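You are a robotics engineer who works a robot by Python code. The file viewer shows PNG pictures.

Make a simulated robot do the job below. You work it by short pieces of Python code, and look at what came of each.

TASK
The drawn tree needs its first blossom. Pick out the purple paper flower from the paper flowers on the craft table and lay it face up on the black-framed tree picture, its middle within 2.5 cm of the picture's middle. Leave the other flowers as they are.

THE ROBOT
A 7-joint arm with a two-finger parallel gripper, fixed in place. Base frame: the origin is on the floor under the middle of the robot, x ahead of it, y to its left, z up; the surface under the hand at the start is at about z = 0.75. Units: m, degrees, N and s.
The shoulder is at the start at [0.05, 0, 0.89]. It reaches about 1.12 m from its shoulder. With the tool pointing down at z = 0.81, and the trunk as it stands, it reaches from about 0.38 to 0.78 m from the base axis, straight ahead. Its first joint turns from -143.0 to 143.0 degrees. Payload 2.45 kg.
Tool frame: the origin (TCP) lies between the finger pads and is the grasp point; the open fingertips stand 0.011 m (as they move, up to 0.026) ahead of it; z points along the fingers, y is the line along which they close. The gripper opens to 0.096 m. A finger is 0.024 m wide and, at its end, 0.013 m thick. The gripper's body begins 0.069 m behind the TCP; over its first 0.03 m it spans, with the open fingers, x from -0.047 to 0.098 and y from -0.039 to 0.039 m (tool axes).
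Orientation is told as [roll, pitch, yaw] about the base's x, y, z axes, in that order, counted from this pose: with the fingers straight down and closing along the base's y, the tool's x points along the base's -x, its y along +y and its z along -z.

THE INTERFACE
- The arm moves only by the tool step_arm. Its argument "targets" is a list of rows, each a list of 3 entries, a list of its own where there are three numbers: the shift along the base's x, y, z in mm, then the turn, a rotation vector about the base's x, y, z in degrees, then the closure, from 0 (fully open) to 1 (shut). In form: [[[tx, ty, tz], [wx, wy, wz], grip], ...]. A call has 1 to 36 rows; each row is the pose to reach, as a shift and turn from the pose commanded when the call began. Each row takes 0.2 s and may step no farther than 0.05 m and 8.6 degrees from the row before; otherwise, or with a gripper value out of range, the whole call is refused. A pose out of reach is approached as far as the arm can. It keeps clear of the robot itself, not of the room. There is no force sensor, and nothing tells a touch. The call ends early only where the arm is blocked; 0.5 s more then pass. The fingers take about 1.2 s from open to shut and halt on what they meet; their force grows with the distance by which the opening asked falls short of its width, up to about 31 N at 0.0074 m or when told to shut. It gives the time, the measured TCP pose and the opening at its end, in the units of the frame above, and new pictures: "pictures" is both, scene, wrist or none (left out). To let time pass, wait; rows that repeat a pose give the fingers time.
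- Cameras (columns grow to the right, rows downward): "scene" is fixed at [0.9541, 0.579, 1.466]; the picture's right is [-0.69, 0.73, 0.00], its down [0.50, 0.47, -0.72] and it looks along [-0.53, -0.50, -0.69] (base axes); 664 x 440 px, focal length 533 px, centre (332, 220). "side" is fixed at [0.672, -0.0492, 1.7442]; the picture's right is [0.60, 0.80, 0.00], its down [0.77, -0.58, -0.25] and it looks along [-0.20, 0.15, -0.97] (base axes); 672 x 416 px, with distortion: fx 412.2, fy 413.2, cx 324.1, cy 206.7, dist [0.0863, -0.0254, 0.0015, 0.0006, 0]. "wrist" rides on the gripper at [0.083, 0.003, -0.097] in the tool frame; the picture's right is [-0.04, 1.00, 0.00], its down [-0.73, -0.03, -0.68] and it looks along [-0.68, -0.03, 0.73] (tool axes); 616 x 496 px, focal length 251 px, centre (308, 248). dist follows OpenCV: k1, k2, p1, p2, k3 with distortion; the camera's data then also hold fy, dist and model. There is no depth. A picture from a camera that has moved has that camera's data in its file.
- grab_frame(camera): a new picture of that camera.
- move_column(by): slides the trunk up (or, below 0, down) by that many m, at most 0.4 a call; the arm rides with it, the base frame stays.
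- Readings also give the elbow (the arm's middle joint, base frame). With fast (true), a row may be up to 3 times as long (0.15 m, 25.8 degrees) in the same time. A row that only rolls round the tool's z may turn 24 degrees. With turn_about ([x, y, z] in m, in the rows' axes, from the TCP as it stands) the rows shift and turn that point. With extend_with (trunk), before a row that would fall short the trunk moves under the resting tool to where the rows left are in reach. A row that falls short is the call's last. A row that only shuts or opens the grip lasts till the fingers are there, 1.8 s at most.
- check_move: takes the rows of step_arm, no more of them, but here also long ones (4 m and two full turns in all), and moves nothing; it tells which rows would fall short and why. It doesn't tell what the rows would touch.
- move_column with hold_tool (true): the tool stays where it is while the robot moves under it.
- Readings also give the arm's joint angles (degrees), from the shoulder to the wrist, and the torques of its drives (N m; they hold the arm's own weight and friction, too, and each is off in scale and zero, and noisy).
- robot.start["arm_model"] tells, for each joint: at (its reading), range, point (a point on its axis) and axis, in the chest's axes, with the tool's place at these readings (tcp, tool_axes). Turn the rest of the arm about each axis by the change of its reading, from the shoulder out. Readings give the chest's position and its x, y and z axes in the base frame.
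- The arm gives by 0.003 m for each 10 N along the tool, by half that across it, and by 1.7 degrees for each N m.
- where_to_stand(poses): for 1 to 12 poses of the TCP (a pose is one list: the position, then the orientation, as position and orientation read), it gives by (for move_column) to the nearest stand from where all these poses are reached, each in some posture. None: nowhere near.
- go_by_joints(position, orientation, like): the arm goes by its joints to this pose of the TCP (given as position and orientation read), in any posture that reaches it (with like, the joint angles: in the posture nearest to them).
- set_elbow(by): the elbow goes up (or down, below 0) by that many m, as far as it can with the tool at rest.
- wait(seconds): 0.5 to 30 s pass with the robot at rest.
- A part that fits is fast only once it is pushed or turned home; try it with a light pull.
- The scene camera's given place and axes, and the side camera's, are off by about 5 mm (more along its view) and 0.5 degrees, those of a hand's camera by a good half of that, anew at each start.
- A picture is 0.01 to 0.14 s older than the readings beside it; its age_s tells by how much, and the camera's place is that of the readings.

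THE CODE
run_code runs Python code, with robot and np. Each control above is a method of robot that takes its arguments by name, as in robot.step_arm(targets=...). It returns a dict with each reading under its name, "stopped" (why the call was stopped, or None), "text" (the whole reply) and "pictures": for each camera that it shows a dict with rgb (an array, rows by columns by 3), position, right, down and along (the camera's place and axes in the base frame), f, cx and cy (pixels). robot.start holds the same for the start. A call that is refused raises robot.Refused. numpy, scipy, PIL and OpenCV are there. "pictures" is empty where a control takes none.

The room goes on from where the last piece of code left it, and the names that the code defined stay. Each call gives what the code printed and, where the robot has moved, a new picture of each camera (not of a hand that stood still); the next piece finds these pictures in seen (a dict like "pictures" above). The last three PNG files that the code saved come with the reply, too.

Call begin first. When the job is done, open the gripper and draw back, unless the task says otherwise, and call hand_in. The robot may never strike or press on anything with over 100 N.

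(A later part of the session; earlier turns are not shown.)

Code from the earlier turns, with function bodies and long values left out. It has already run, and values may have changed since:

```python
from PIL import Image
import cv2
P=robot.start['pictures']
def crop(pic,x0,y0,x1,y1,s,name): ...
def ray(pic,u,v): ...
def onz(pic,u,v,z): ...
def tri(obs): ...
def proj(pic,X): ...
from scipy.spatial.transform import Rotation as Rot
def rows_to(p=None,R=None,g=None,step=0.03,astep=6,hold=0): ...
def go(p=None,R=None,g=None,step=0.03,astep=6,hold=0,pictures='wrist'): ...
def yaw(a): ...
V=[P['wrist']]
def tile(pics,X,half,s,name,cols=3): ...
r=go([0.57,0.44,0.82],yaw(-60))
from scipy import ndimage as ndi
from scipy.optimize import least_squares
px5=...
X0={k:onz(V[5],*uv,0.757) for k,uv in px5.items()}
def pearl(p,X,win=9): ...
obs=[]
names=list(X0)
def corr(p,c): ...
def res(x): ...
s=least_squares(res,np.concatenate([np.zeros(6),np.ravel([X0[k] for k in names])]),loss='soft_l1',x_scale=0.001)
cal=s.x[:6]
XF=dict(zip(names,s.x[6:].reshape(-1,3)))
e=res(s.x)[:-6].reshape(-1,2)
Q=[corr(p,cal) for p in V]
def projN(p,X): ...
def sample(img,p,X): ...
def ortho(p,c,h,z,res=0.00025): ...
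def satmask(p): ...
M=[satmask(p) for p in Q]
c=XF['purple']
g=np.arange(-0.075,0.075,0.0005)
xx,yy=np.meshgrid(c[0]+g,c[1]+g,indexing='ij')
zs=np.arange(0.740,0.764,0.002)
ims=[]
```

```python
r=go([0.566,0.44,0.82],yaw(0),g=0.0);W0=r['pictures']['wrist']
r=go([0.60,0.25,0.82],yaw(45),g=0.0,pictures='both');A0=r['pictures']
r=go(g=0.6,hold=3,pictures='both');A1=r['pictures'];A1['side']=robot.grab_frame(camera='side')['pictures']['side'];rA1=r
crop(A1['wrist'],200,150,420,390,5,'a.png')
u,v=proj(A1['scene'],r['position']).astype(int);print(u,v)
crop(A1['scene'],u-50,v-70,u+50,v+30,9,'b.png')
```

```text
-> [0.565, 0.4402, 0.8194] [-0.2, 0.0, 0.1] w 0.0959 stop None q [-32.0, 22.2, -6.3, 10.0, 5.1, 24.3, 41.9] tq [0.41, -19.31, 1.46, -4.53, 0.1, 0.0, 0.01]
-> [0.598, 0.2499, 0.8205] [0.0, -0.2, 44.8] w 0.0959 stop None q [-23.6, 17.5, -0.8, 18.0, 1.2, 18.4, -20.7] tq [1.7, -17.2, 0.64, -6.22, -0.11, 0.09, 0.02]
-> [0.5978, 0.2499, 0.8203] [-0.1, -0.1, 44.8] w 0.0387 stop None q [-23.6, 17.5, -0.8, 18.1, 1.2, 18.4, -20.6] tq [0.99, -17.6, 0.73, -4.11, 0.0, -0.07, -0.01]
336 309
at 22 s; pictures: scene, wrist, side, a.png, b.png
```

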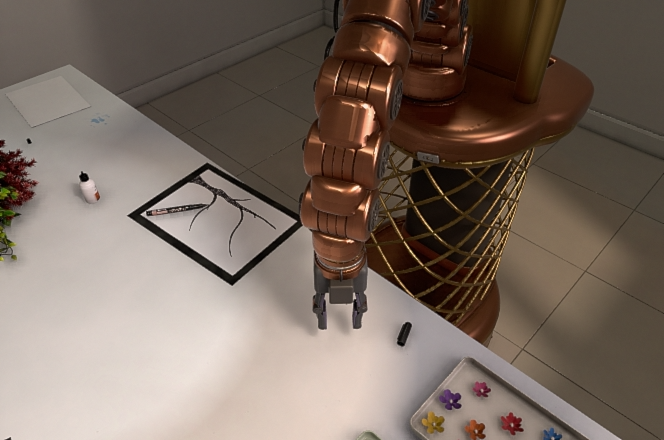

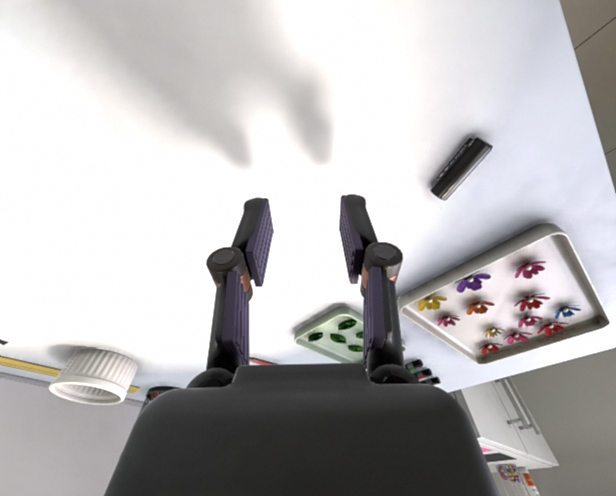

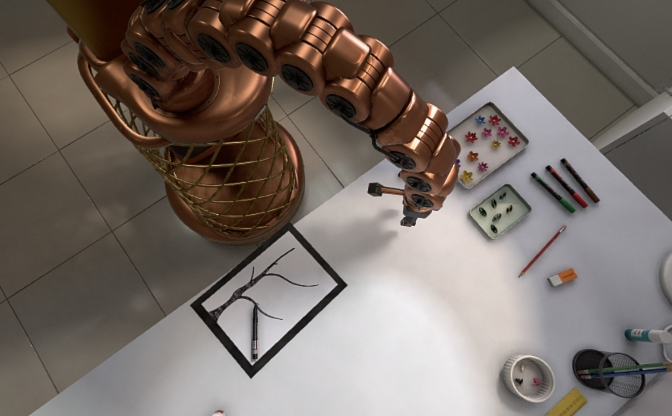

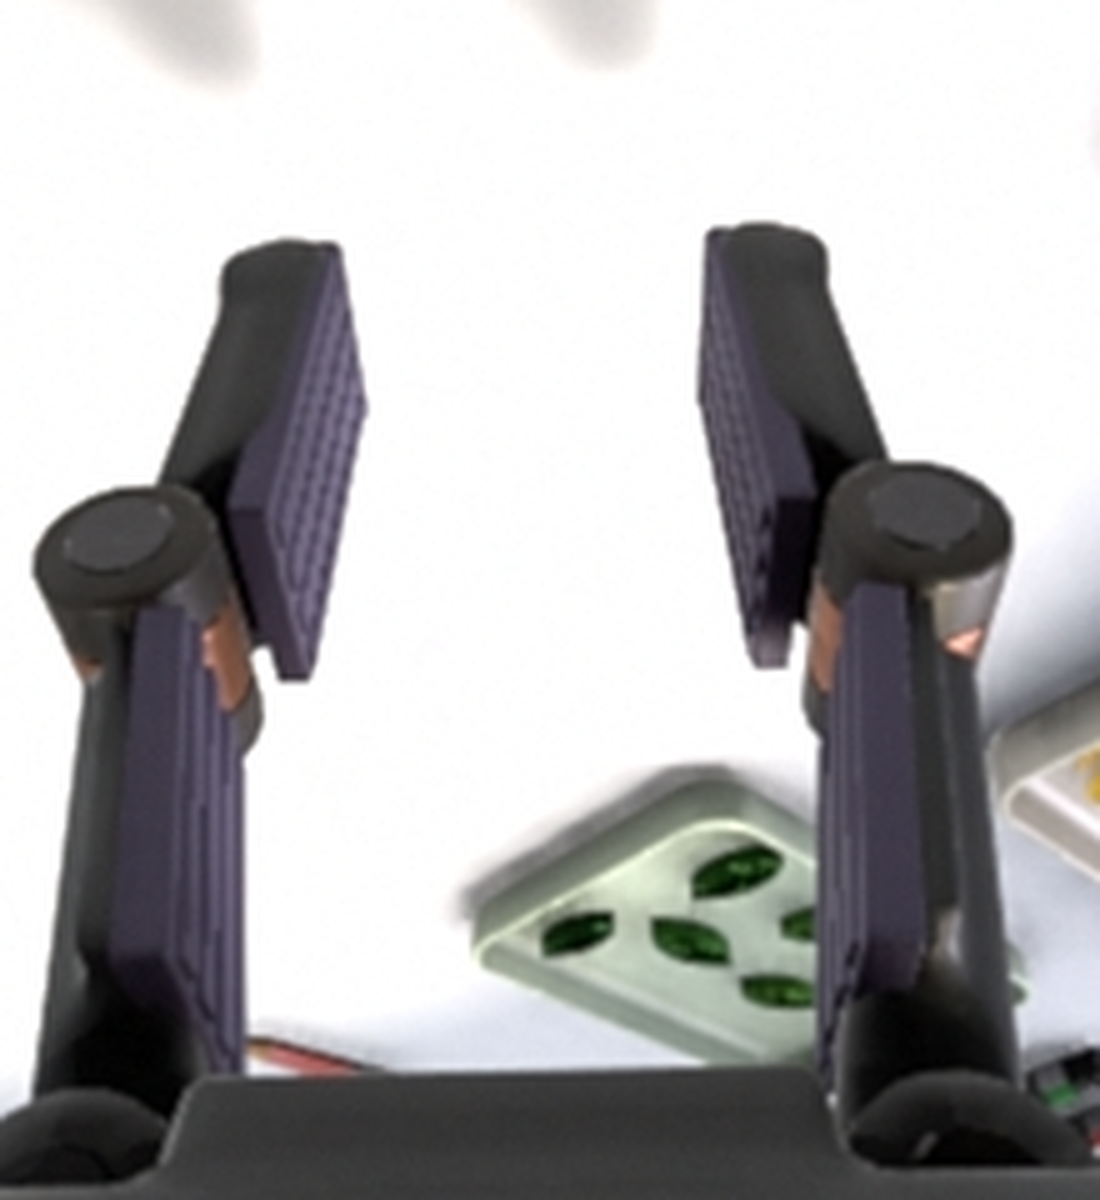

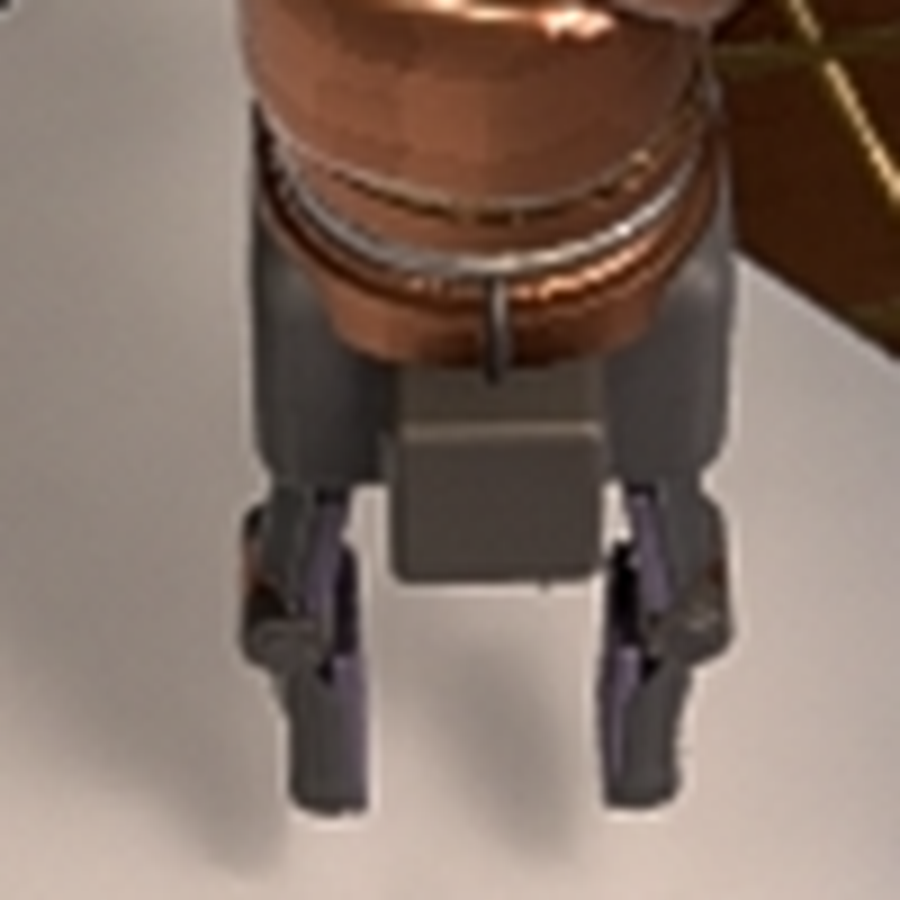

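```python
def toolR(r):
    return Rot.from_euler('xyz',r['orientation'],degrees=True).as_matrix()@np.diag([-1,1,-1.])
def totool(p,r):
    R=toolR(r);q=dict(p);q.update(position=R.T@(p['position']-np.array(r['position'])),right=R.T@p['right'],down=R.T@p['down'],along=R.T@p['along']);return q
for nm,pp in (('raw',A1['wrist']),('cal',corr(A1['wrist'],cal))):
    T=totool(pp,rA1);print(nm,T['position'])
    for a,b in (((338,245),(706,232)),((368,408),(698,400)),((264,512),(777,498)),((309,679),(753,665))):
        o,d1=ray(T,200+a[0]/5,150+a[1]/5);o,d2=ray(T,200+b[0]/5,150+b[1]/5)
        # same x,z; y differs by w
        A=np.array([d2,-d1]).T; t=np.linalg.lstsq(A,[0,0.0387,0],rcond=None)[0]
        print(o+t[1]*d1,o+t[0]*d2)
# table features: cap ends
crop(V[5],40,60,160,170,8,'a.png');crop(A1['wrist'],410,120,510,210,8,'b.png')
ims=[]
c=np.array([0.566,0.4395])
for z in (0.758,0.761,0.764,0.767):
    a=np.mean([ortho(Q[i],c,0.075,z).astype(float) for i in (3,4,5,6,7,8,9)],0)[:,100:400];a=np.clip((a-100)*2,0,255).astype(np.uint8);cv2.putText(a,'%.3f'%z,(5,20),0,.6,(255,0,0));ims.append(a)
Image.fromarray(np.hstack(ims)).save('c.png')
```

```text
raw [ 0.0832  0.0034 -0.0955]
[ 0.013  -0.0207  0.0193] [0.013  0.018  0.0193]
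[-0.0093 -0.0205  0.0195] [-0.0095  0.0182  0.0193]
[ 0.0182 -0.0201 -0.0268] [ 0.0181  0.0186 -0.0268]
[-0.0027 -0.0202 -0.0261] [-0.0026  0.0185 -0.0259]
cal [ 0.0861  0.0047 -0.095 ]
[ 0.0167 -0.0194  0.0203] [0.0167 0.0193 0.0203]
[-0.0055 -0.0192  0.0207] [-0.0058  0.0195  0.0205]
[ 0.0216 -0.0188 -0.0258] [ 0.0215  0.0199 -0.0259]
[ 0.0007 -0.019  -0.0249] [ 0.0008  0.0197 -0.0248]
at 22 s; pictures: a.png, b.png, c.png
```

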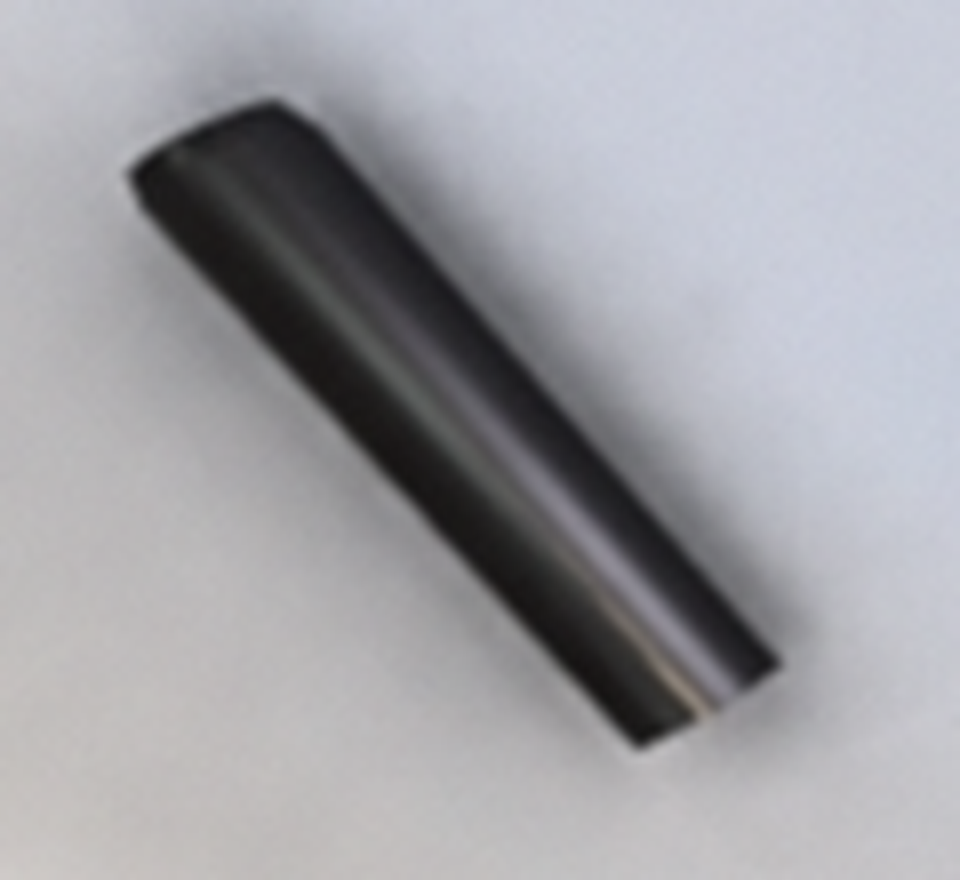

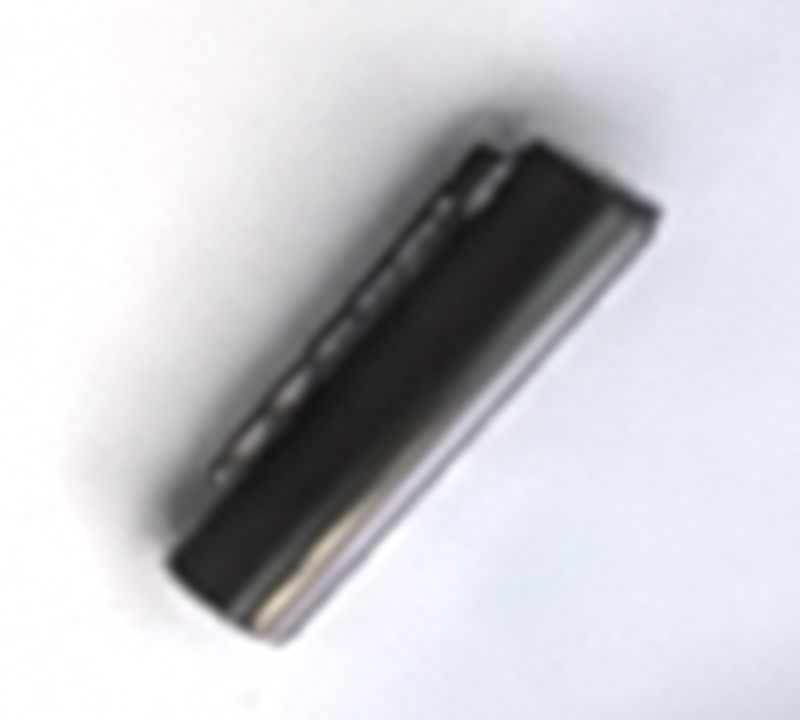

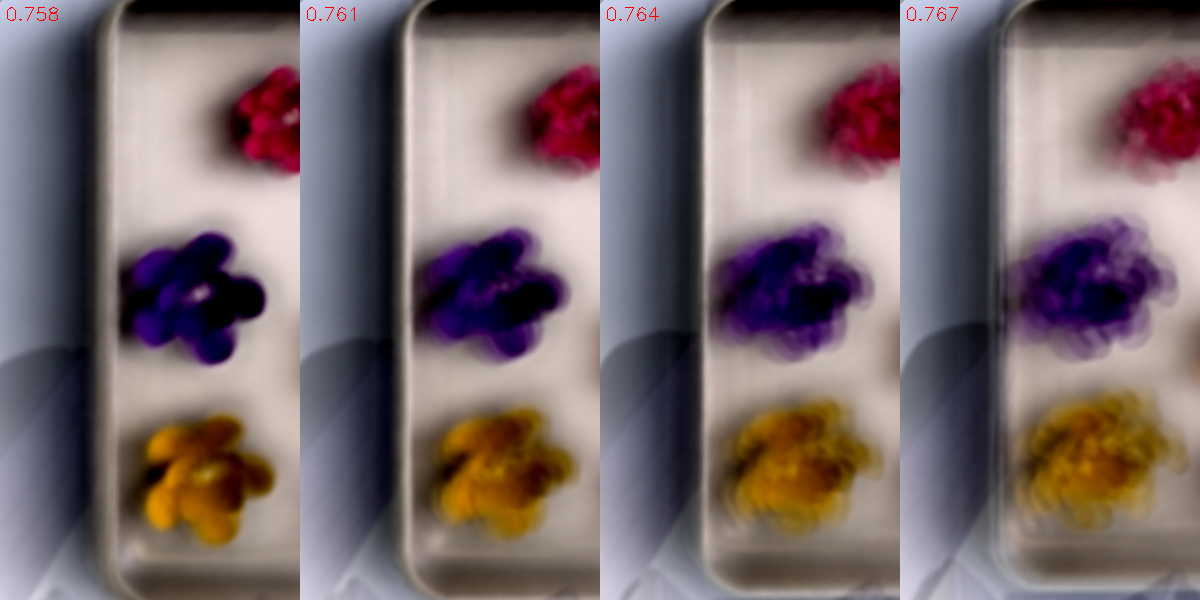

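```python
B=[]
r=go([0.56,0.03,0.88],yaw(-45));B.append(r['pictures']['wrist'])
r=go([0.56,-0.12,0.88],yaw(0));B.append(r['pictures']['wrist'])
r=go([0.62,-0.12,0.84],yaw(0));B.append(r['pictures']['wrist'])
r=go([0.56,-0.12,0.86],yaw(-90));B.append(r['pictures']['wrist'])
r=go([0.56,-0.12,0.86],yaw(70));B.append(r['pictures']['wrist'])
Image.fromarray(np.vstack([np.hstack([B[0]['rgb'],B[1]['rgb']]),np.hstack([B[2]['rgb'],B[3]['rgb']])]).astype(np.uint8)).save('a.png')
crop(W0,150,195,460,325,5,'b.png')
```

```text
-> [0.5574, 0.0307, 0.8803] [0.2, 0.2, -45.2] w 0.0387 stop None q [1.1, 11.3, -5.3, 24.2, 12.1, 16.4, 42.1] tq [1.04, -15.31, 2.1, -3.73, 0.06, -0.15, 0.05]
-> [0.5579, -0.1196, 0.8798] [0.2, 0.2, 0.3] w 0.0387 stop None q [8.5, 11.9, 5.5, 23.2, -11.1, 17.2, -8.2] tq [0.67, -15.61, -1.49, -4.28, 0.12, -0.05, 0.01]
-> [0.6186, -0.1195, 0.8389] [0.2, 0.3, 0.1] w 0.0387 stop None q [5.7, 15.9, 5.9, 19.3, -9.5, 18.4, -9.1] tq [1.56, -16.11, -1.83, -5.14, -0.09, 0.65, 0.01]
-> [0.5589, -0.1186, 0.8597] [0.3, 0.1, -90.2] w 0.0387 stop None q [17.8, 12.5, -5.3, 23.6, 11.6, 16.0, 71.2] tq [1.02, -15.22, 2.1, -3.85, -0.02, -0.16, 0.0]
-> [0.5589, -0.119, 0.8592] [0.0, -0.1, 70.0] w 0.0387 stop None q [-1.1, 12.0, 16.2, 22.8, -32.9, 17.7, -68.1] tq [1.14, -15.04, -5.39, -3.91, -0.04, 0.09, 0.01]
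at 38 s; pictures: scene, wrist, side, a.png, b.png
```

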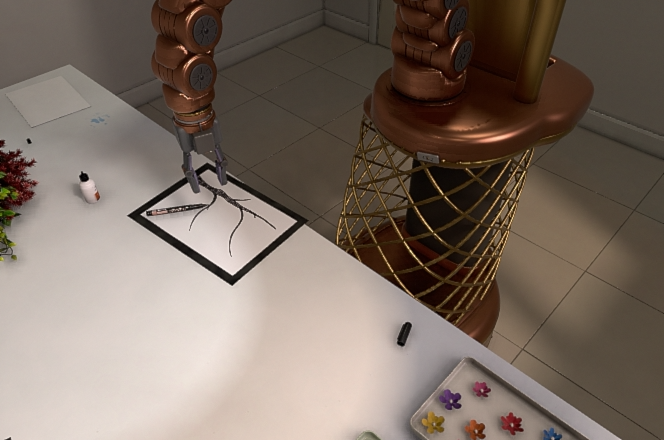

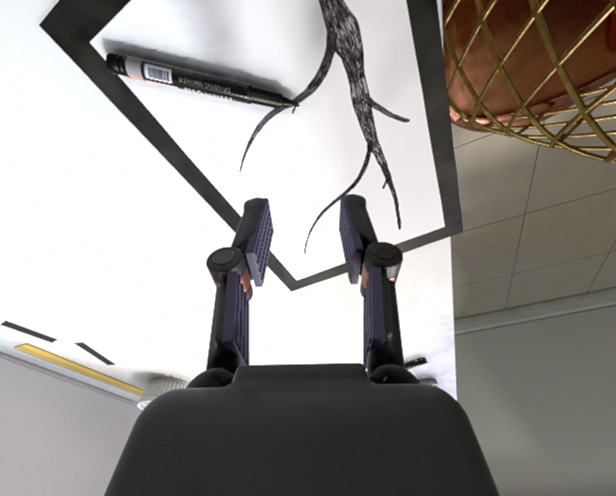

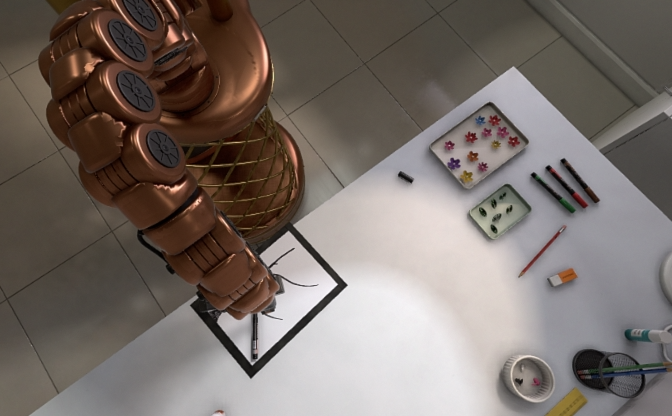

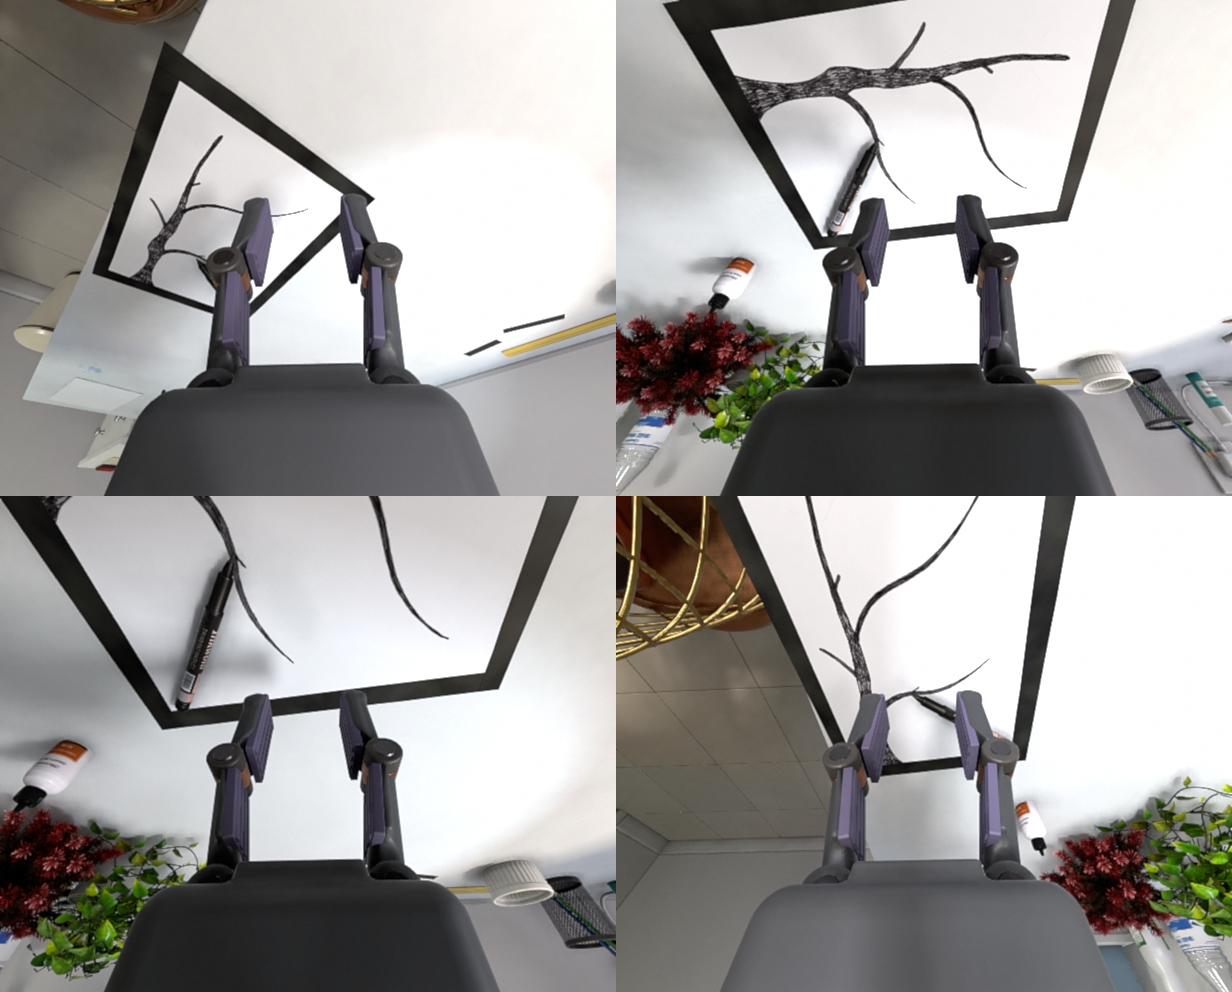

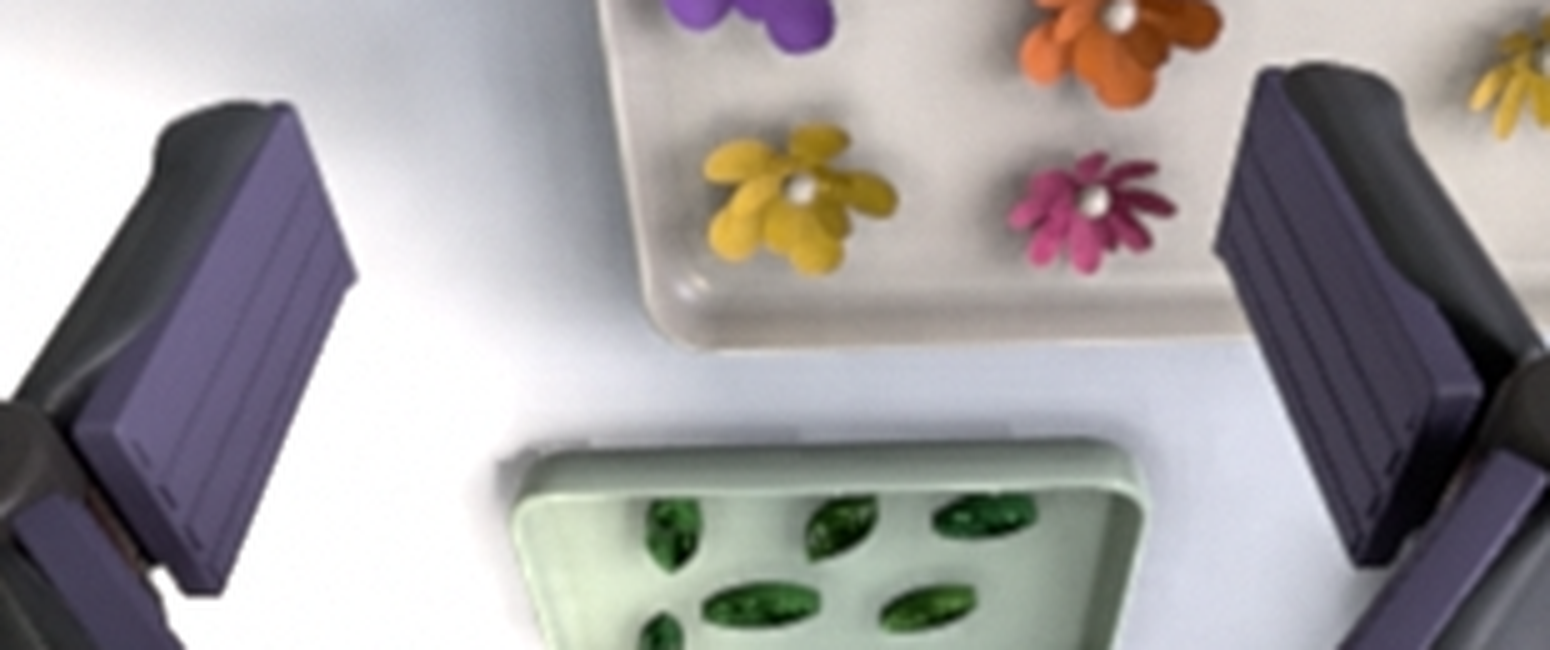

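```python
co={0:{'c0':(164,42),'c1':(375,198),'c3':(92,273),'i0':(179,81),'i3':(108,271)},1:{'c1':(453,221),'c2':(199,249),'c3':(47,4),'i1':(442,209),'i3':(95,30)},2:{'c1':(498,192),'c2':(162,233),'i1':(486,178)},3:{'c2':(409,264)},4:{'c0':(463,232),'c1':(291,290),'c2':(40,26),'i0':(444,226),'i1':(296,280),'i2':(90,41)}}
V2=V+B;obs2=list(obs);X02=dict(XF)
for i,d in co.items():
    gimg=cv2.cvtColor(np.asarray(B[i]['rgb']).astype(np.uint8),cv2.COLOR_RGB2GRAY)
    for k,uv in d.items():
        c=cv2.cornerSubPix(gimg,np.array([[uv]],np.float32),(3,3),(-1,-1),(3,30,.01))[0,0]+.5
        obs2.append((len(V)+i,k,c));X02[k]=onz(B[i],*c,0.744)
names2=list(X02)
T0=dict(P['wrist']);R0=np.diag([-1,1,-1.]);T0.update(position=np.array([0.083,0.003,-0.097]),right=R0@T0['right'],down=R0@T0['down'],along=R0@T0['along'])
fo=[(150+290/5,195+105/5),(150+357/5,195+277/5),(150+1260/5,195+72/5),(150+1214/5,195+250/5)]
fc=[(200+338/5,150+245/5),(200+368/5,150+408/5),(200+706/5,150+232/5),(200+698/5,150+400/5)]
def res2(x):
    c=x[:6];hw,zo,zc,dw=x[6:10];n=len(V2);D=x[10:10+3*n].reshape(-1,3);X=x[10+3*n:].reshape(-1,3);Q=[corr(p,c) for p in V2]
    o=[proj(Q[i],X[names2.index(k)]-D[i])-uv for i,k,uv in obs2]
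    T=corr(T0,c);f=[]
    for w,z,pts in ((0.0959,zo,fo),(0.0387,zc,fc)):
        h=w/2+dw
        for X_,uv in zip(([hw,-h,z],[-hw,-h,z],[hw,h,z],[-hw,h,z]),pts): f.append(proj(T,X_)-uv)
    return np.concatenate([np.ravel(o),np.ravel(f),c[:3]/0.003*.4,c[3:]/0.005*.4,D.ravel()/0.0006*.4,[dw/0.001*.4]])
s=least_squares(res2,np.concatenate([cal,[0.011,0.011,0.024,0],np.zeros(3*len(V2)),np.ravel([X02[k] for k in names2])]),loss='soft_l1',x_scale=0.001)
cal2=s.x[:6];print(cal2[:3],np.degrees(cal2[3:]),s.x[6:10]);n=len(V2)
XF2=dict(zip(names2,s.x[10+3*n:].reshape(-1,3)))
for k,v in XF2.items():print(k,v)
e=res2(s.x);print(np.std(e[:2*len(obs2)]),e[2*len(obs2):2*len(obs2)+16].round(1));print(s.x[10:10+3*n].reshape(-1,3)*1000)
PC=np.mean([XF2['c%d'%i] for i in range(4)],0);print(PC)
```

```text
[ 0.0019 -0.0015 -0.0009] [0.2598 0.0233 0.0246] [0.0119 0.0089 0.0239 0.001 ]
purple [0.566  0.4401 0.7565]
yellow [0.6109 0.4427 0.7564]
orange [0.5795 0.4906 0.7565]
pink [0.5218 0.4632 0.7566]
pink2 [0.6152 0.4912 0.7564]
red [0.5375 0.5215 0.7568]
ysm [0.5895 0.5567 0.7569]
pink3 [0.5516 0.5613 0.7566]
blue [0.5167 0.5706 0.7574]
c0 [0.4377 0.0192 0.7511]
c1 [0.6446 0.0404 0.7529]
c3 [ 0.4608 -0.2788  0.7535]
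i0 [0.4552 0.0042 0.7517]
i3 [ 0.4746 -0.2553  0.755 ]
c2 [ 0.6752 -0.2523  0.7538]
i1 [0.63   0.0241 0.7516]
i2 [ 0.6508 -0.2341  0.7602]
0.15599733986676534 [ 0.5  0.3 -0.1 -0.2 -0.2  0.2  0.1 -0.1  0.  -0.3 -0.2  0.6  0.3 -0.4
 -0.   0. ]
[[-0.4158  0.0675 -0.0702]
 [-0.9207 -0.6465 -0.161 ]
 [ 0.048  -0.3418 -0.9997]
 [ 0.1029 -1.4412  0.4448]
 [ 0.1949 -0.1808  0.3566]
 [-0.5083  0.0551 -0.3224]
 [ 0.1327  0.137   0.3231]
 [ 0.9394  0.3567 -0.3887]
 [ 0.3268  1.0614  1.1639]
 [ 0.0752  0.7534 -0.259 ]
 [ 0.6459 -0.0185 -0.2269]
 [-0.3483 -0.2334  0.0259]
 [-0.8204  1.6608 -0.2163]
 [ 0.2403 -0.5122  0.7164]
 [ 0.2312 -0.3921 -0.2367]]
[ 0.5546 -0.1179  0.7528]
at 38 s; pictures: none, as the robot has not moved
```

```python
r=go([0.56,0.10,0.88],yaw(0),pictures='none')
E=[];ER=[]
def shot(p,R):
    r=go(p,R,hold=2);E.append(r['pictures']['wrist']);ER.append(r)
shot([0.56,0.33,0.82],yaw(0))
shot([0.53,0.56,0.82],yaw(0))
Y=yaw(-65);ny=Y.apply([0,1,0]);fx=Y.apply([1,0,0])
c=np.array([0.566,0.44,0.82])
shot(c-0.11*ny,Y)
shot(c+0.075*ny,Y)
shot(c-0.07*fx,Y)
shot(c+0.06*fx,Y)
shot(c,Rot.from_rotvec(np.radians(-20)*ny)*Y)
shot(c,Rot.from_rotvec(np.radians(20)*ny)*Y)
shot(c,Y)
Image.fromarray(np.vstack([np.hstack([E[i*3+j]['rgb'][:330] for j in range(3)]) for i in range(3)]).astype(np.uint8)).save('a.png')
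```

```text
-> [0.5592, 0.1017, 0.8803] [-0.4, 0.1, -0.1] w 0.0387 stop None q [-12.3, 11.9, 1.0, 23.6, -2.5, 16.8, 12.8] tq [1.63, -15.22, 0.31, -4.08, -0.16, 0.0, -0.07]
-> [0.5587, 0.3299, 0.8196] [-0.3, 0.1, 0.1] w 0.0387 stop None q [-26.1, 17.9, -6.1, 17.3, 8.5, 19.0, 31.3] tq [0.83, -17.26, 2.39, -4.24, 0.09, 0.06, -0.07]
-> [0.5302, 0.56, 0.8198] [0.0, 0.1, 0.1] w 0.0387 stop None q [-40.8, 28.8, -5.8, -0.7, 0.9, 32.2, 52.3] tq [1.15, -20.25, 0.4, -5.46, 0.14, -0.22, -0.04]
-> [0.4652, 0.3939, 0.82] [-0.1, 0.1, -65.0] w 0.0387 stop None q [-39.8, 16.2, -3.5, 20.3, 6.3, 16.7, 105.9] tq [1.54, -16.22, 1.84, -3.43, -0.07, -0.06, -0.04]
-> [0.6289, 0.4691, 0.8203] [-0.1, 0.2, -65.0] w 0.0387 stop None q [-39.2, 33.4, 0.2, -8.0, 0.3, 37.3, 103.8] tq [0.62, -21.53, 0.56, -6.77, -0.07, -0.12, 0.04]
-> [0.53, 0.5003, 0.8211] [0.1, 0.0, -65.0] w 0.0387 stop None q [-85.4, 32.7, 27.2, -5.1, 6.8, 35.2, 98.2] tq [1.19, -15.11, 2.89, -5.23, 0.05, -0.1, 0.03]
-> [0.5856, 0.3846, 0.8183] [0.0, -0.1, -65.0] w 0.0387 stop None q [-81.5, 26.9, 30.6, 1.9, -8.2, 29.0, 86.1] tq [1.34, -10.03, -0.62, -4.56, -0.09, 0.4, -0.02]
-> [0.5596, 0.4388, 0.8183] [0.0, -20.0, -65.1] w 0.0387 stop None q [-83.8, 33.2, 24.0, -4.3, -12.7, 34.7, 98.4] tq [1.41, -15.28, 3.11, -5.01, -1.31, 0.12, -0.05]
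-> [0.5618, 0.438, 0.8219] [0.1, 20.1, -65.0] w 0.0387 stop None q [-72.3, 24.5, 28.1, 6.3, 6.4, 25.6, 80.9] tq [1.29, -14.52, -4.95, -4.48, 1.43, -0.1, -0.07]
-> [0.5619, 0.4394, 0.8202] [0.0, 0.2, -65.1] w 0.0387 stop None q [-80.8, 27.0, 27.1, 2.5, -7.2, 28.4, 92.5] tq [1.42, -15.15, -2.87, -5.35, 0.15, -0.13, -0.06]
at 62 s; pictures: scene, wrist, side, a.png
```

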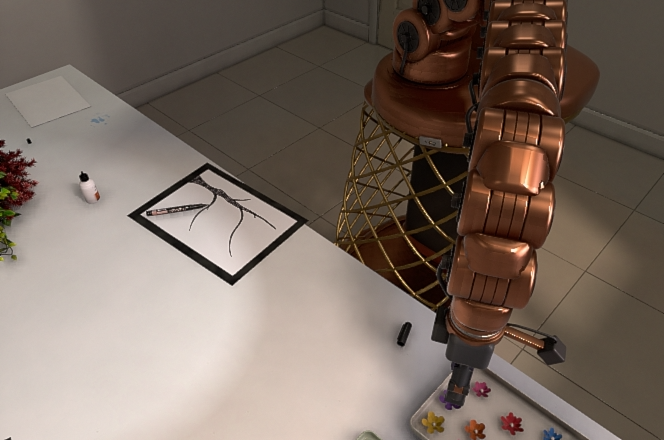

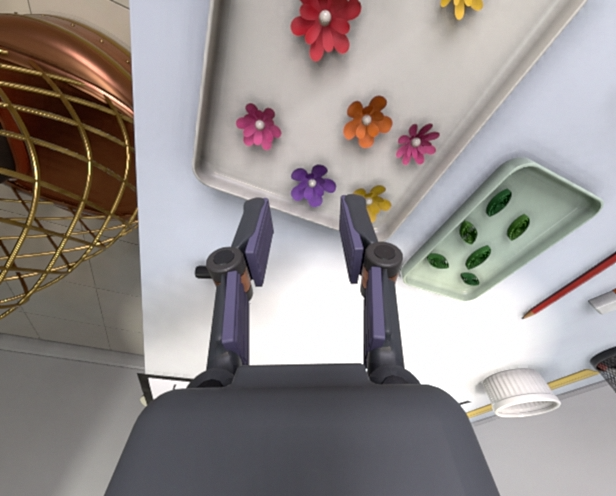

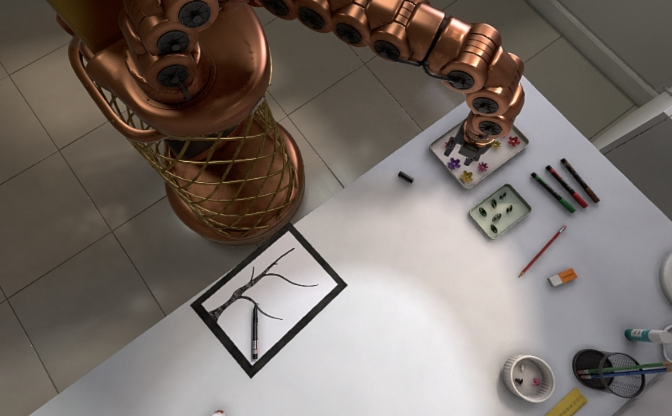

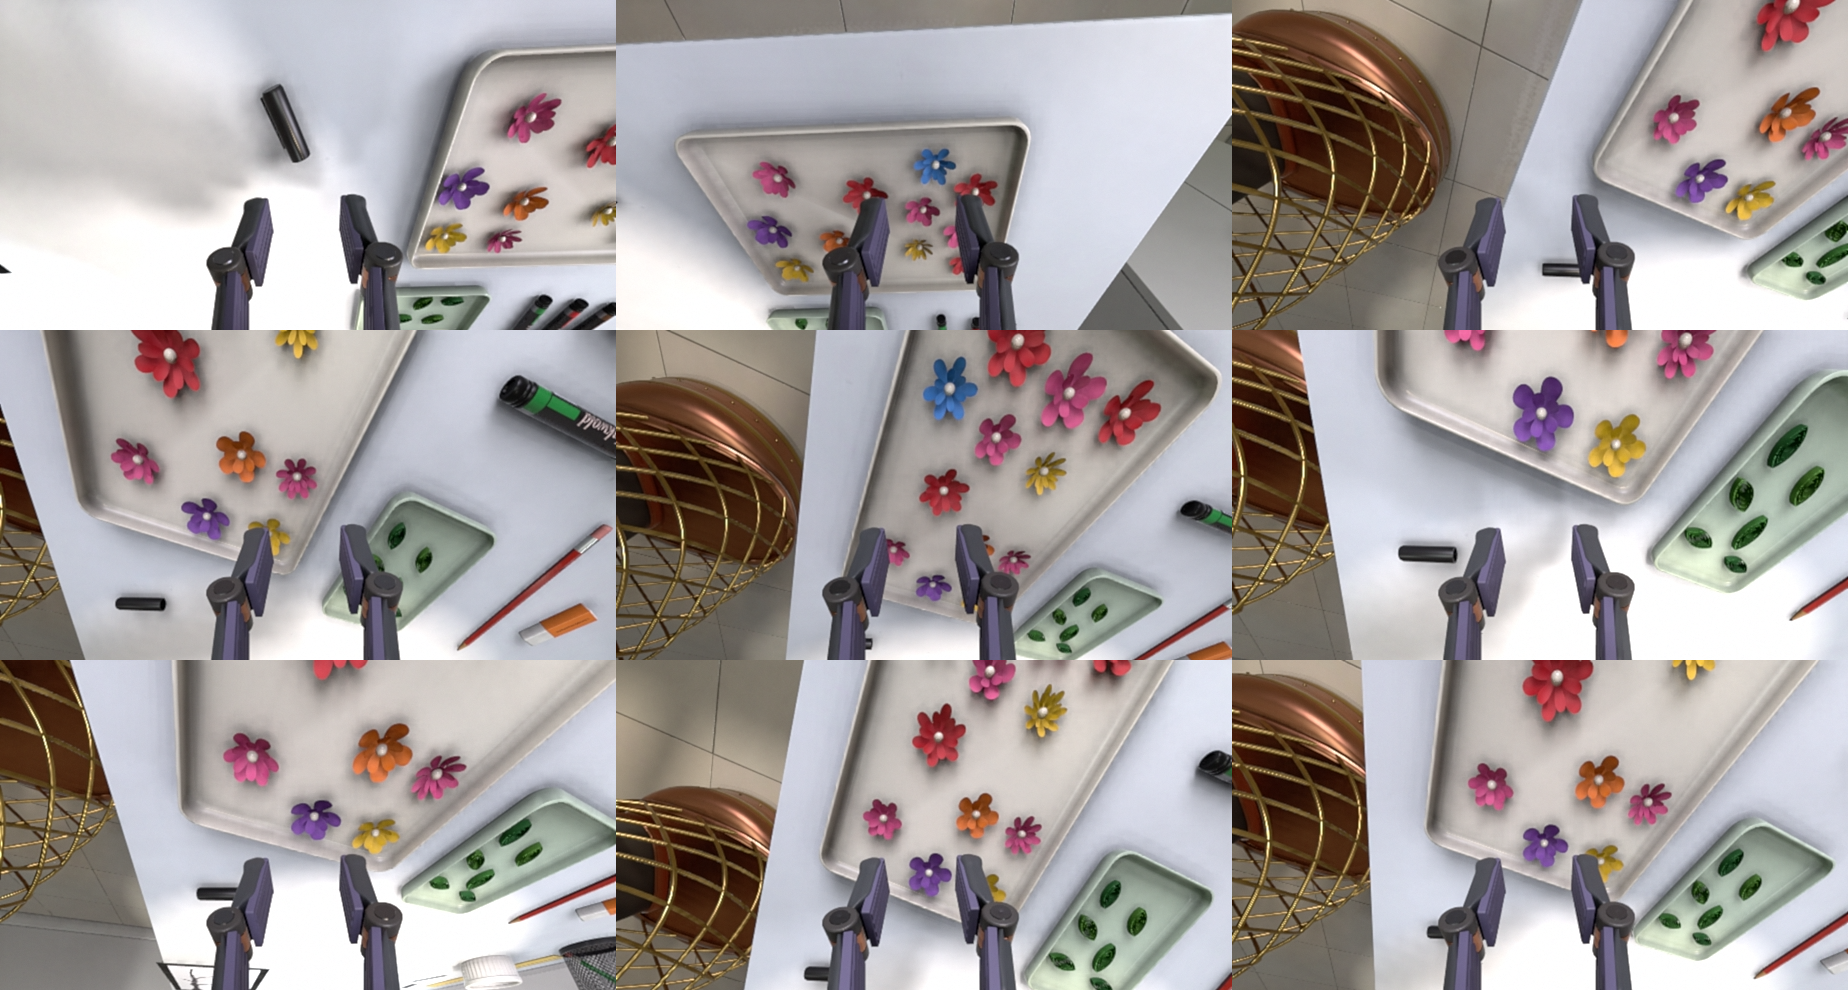

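```python
print(r['text'])
V3=V+E;obs3=list(obs)
for j,p in enumerate(E):
    q=corr(p,cal2)
    for k in names:
        c_=pearl(q,XF2[k],12)
        if c_ is not None and np.linalg.norm(c_-proj(q,XF2[k]))<6: obs3.append((len(V)+j,k,c_))
print(len(obs3))
def res3(x,useF=True):
    c=x[:6];hw,zo,zc,dw=x[6:10];n=len(V3);D=x[10:10+6*n].reshape(-1,6);X=x[10+6*n:].reshape(-1,3);Q=[corr(corr(p,c),D[i]) for i,p in enumerate(V3)]
    o=[proj(Q[i],X[names.index(k)])-uv for i,k,uv in obs3]
    T=corr(T0,c);f=[]
    for w,z,pts in ((0.0959,zo,fo),(0.0387,zc,fc)):
        h=w/2+dw
        for X_,uv in zip(([hw,-h,z],[-hw,-h,z],[hw,h,z],[-hw,h,z]),pts): f.append(proj(T,X_)-uv)
    return np.concatenate([np.ravel(o),np.ravel(f)*useF,c[:3]/0.003*.25,c[3:]/0.005*.25,(D/np.array([.0007]*3+[.001]*3)).ravel()*.25,[dw/0.001*.25]])
for useF in (0,1):
    s=least_squares(res3,np.concatenate([cal2,[0.011,0.011,0.024,0],np.zeros(6*len(V3)),np.ravel([XF2[k] for k in names])]),loss='soft_l1',x_scale=0.001,args=(useF,))
    cal3=s.x[:6];print(cal3[:3],np.degrees(cal3[3:]),s.x[6:10]);n=len(V3)
    XF3=dict(zip(names,s.x[10+6*n:].reshape(-1,3)));D3=s.x[10:10+6*n].reshape(-1,6)
    print(XF3);e=res3(s.x);print(np.std(e[:2*len(obs3)]),e[2*len(obs3):2*len(obs3)+16].round(1))
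print(D3[:,:3].T*1000)
Q3=[corr(corr(p,cal3),D3[i]) for i,p in enumerate(V3)]
# table edge in ortho views
for z in (0.744,0.748,0.752,0.756):
    out=[]
    for i in (0,1,2,9,11,12,13,14,15,16,17,18):
        xs=np.arange(0.42,0.47,0.0002);ys=np.arange(0.38,0.44,0.002);xx,yy=np.meshgrid(xs,ys,indexing='ij')
        a=sample(np.asarray(V3[i]['rgb']).astype(np.float32),Q3[i],np.stack([xx,yy,np.full_like(xx,z)],-1))[...,2]
        pr=np.median(a,1);gr=np.gradient(ndi.gaussian_filter1d(pr,2));out.append(round(xs[np.argmax(gr)]*1000,1))
    print(z,np.array(out))
```

```text
t: 41.1
position: [0.5592, 0.1017, 0.8803]
orientation: [-0.4, 0.1, -0.1]
grip_width: 0.0387
joint angles: [-12.3, 11.9, 1.0, 23.6, -2.5, 16.8, 12.8]
joint torques: [1.63, -15.22, 0.31, -4.08, -0.16, 0.0, -0.07]
elbow: [0.4049, 0.0717, 1.3014]
joints allow a turn about the tool's z of: [180.0, -200.0]
trunk travel left (down, up): [-0.55, 0.09]
chest position: [-0.0003, 0.0018, 0.9753]
chest axes: [[1.0, 0.0, 0.0], [0.0, 1.0, -0.0002], [0.0, 0.0002, 1.0]]
126
[ 0.0016 -0.0024  0.0011] [ 0.294  -0.0171  0.0712] [0.0497 0.0269 0.0439 0.    ]
{'purple': array([0.5661, 0.4399, 0.7549]), 'yellow': array([0.6108, 0.4424, 0.7549]), 'orange': array([0.5798, 0.4902, 0.7548]), 'pink': array([0.5222, 0.4629, 0.7548]), 'pink2': array([0.6153, 0.4908, 0.7547]), 'red': array([0.538 , 0.5212, 0.7549]), 'ysm': array([0.5901, 0.5565, 0.7547]), 'pink3': array([0.5521, 0.561 , 0.7547]), 'blue': array([0.5173, 0.5707, 0.755 ])}
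0.22656450950546714 [-12.5 -89.6  21.6  22.6   6.9 -92.8 -15.9  24.1  -4.6 -86.1  10.6  23.7
  -0.7 -87.1  -4.9  23.7]
[ 0.002  -0.0024  0.001 ] [ 0.2877 -0.0295  0.0182] [0.0118 0.0104 0.0252 0.0008]
{'purple': array([0.5662, 0.4401, 0.7549]), 'yellow': array([0.6109, 0.4427, 0.7549]), 'orange': array([0.5799, 0.4904, 0.7547]), 'pink': array([0.5222, 0.4632, 0.7547]), 'pink2': array([0.6153, 0.4911, 0.7546]), 'red': array([0.538 , 0.5215, 0.7548]), 'ysm': array([0.5901, 0.5568, 0.7546]), 'pink3': array([0.5521, 0.5613, 0.7545]), 'blue': array([0.5173, 0.571 , 0.7549])}
0.2264225366122286 [ 0.3  0.3 -0.3 -0.2 -0.1  0.1  0.3 -0.2  0.1 -0.3 -0.1  0.6  0.1 -0.3
 -0.2  0.1]
[[ 0.1918 -0.5968 -0.1752 -1.3027 -0.1897  0.0699 -0.1102 -1.1465 -0.4938
   0.6395  0.4115 -0.3121  0.2086  0.5536 -0.295  -0.5705 -1.3942  0.0815
   0.9446]
 [-0.1916 -0.5165 -0.4997  0.5544  0.3854 -0.5692  0.2257 -0.1854  1.3875
  -0.7096 -0.3246 -0.8492  1.1621  1.506  -0.0897 -0.6968  1.2028 -0.5713
  -0.7598]
 [-0.3813 -0.8677  0.7631 -0.5161 -0.1315 -0.1072 -0.0207  0.9139  0.095
  -0.3375  0.4179  0.3156  0.1536 -0.7024  0.1687  1.8254 -0.8173  0.2186
  -0.4758]]
0.744 [450.8 450.4 426.6 447.  449.8 449.8 445.2 448.2 445.8 446.8 447.2 447.4]
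0.748 [450.  450.  426.6 449.  449.4 449.4 448.8 449.4 448.4 449.  449.2 449.4]
0.752 [449.2 449.4 426.8 450.8 453.4 449.  452.4 450.6 451.  451.  451.2 451.4]
0.756 [448.4 448.8 427.  452.8 457.6 448.6 456.  451.8 453.6 453.  453.4 453.2]
at 62 s; pictures: none, as the robot has not moved
```

```python
print(ER[-1]['text'])
r=go([0.566,0.44,0.86],pictures='none')
r=robot.set_elbow(by=0.15);print(r['text'])
c=XF3['purple'][:2]
idx=(3,4,5,6,9,15,16,17,18)
ims=[]
for z in (0.755,0.757,0.759):
    a=np.median([ortho(Q3[i],c,0.05,z,0.0002).astype(float) for i in idx],0).astype(np.uint8);cv2.putText(a,'%.3f'%z,(5,20),0,.6,(255,0,0));ims.append(a)
Image.fromarray(np.hstack(ims)).save('a.png')
ims=[]
for z in (0.762,0.764,0.766):
    a=np.mean([ortho(Q3[i],c,0.05,z,0.0002).astype(float) for i in (3,4,5,6,7,8,9,10,11,15)],0);a=np.clip((a-100)*2,0,255).astype(np.uint8);cv2.putText(a,'%.3f'%z,(5,20),0,.6,(255,0,0));ims.append(a)
Image.fromarray(np.hstack(ims)).save('b.png')
a=np.hstack([ortho(Q3[i],c,0.05,0.750,0.0002).astype(float) for i in (15,9,11)]);Image.fromarray(np.clip((a-100)*2,0,255).astype(np.uint8)).save('c.png')
```

```text
t: 61.7
position: [0.5619, 0.4394, 0.8202]
orientation: [0.0, 0.2, -65.1]
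grip_width: 0.0387
joint angles: [-80.8, 27.0, 27.1, 2.5, -7.2, 28.4, 92.5]
joint torques: [1.42, -15.15, -2.87, -5.35, 0.15, -0.13, -0.06]
elbow: [0.3598, 0.3343, 1.1421]
joints allow a turn about the tool's z of: [80.0, -280.0]
trunk travel left (down, up): [-0.588, 0.052]
chest position: [-0.0005, 0.0004, 1.0099]
chest axes: [[1.0, 0.0, -0.0001], [0.0, 1.0, -0.0003], [0.0001, 0.0003, 1.0]]
-> [0.5632, 0.4392, 0.8605] [0.0, 0.3, -65.1] w 0.0387 stop None q [-81.4, 26.0, 27.2, 1.6, -9.5, 30.1, 92.6] tq [1.16, -14.96, -4.06, -5.02, 0.17, -0.29, 0.01]
t: 64.4
position: [0.5633, 0.4397, 0.8609]
orientation: [0.0, 0.2, -65.2]
grip_width: 0.0387
joint angles: [-57.6, 22.2, 12.4, 9.5, -9.8, 24.5, 102.5]
joint torques: [0.87, -18.41, -2.61, -4.69, 0.14, -0.13, -0.04]
elbow: [0.399, 0.312, 1.2177]
out of reach, approached as far as the arm can: row 1
trunk travel left (down, up): [-0.588, 0.052]
chest position: [-0.0004, 0.0004, 1.0157]
chest axes: [[1.0, 0.0002, 0.0], [-0.0002, 1.0, -0.0003], [0.0, 0.0003, 1.0]]
at 64 s; pictures: scene, wrist, side, a.png, b.png, c.png
```

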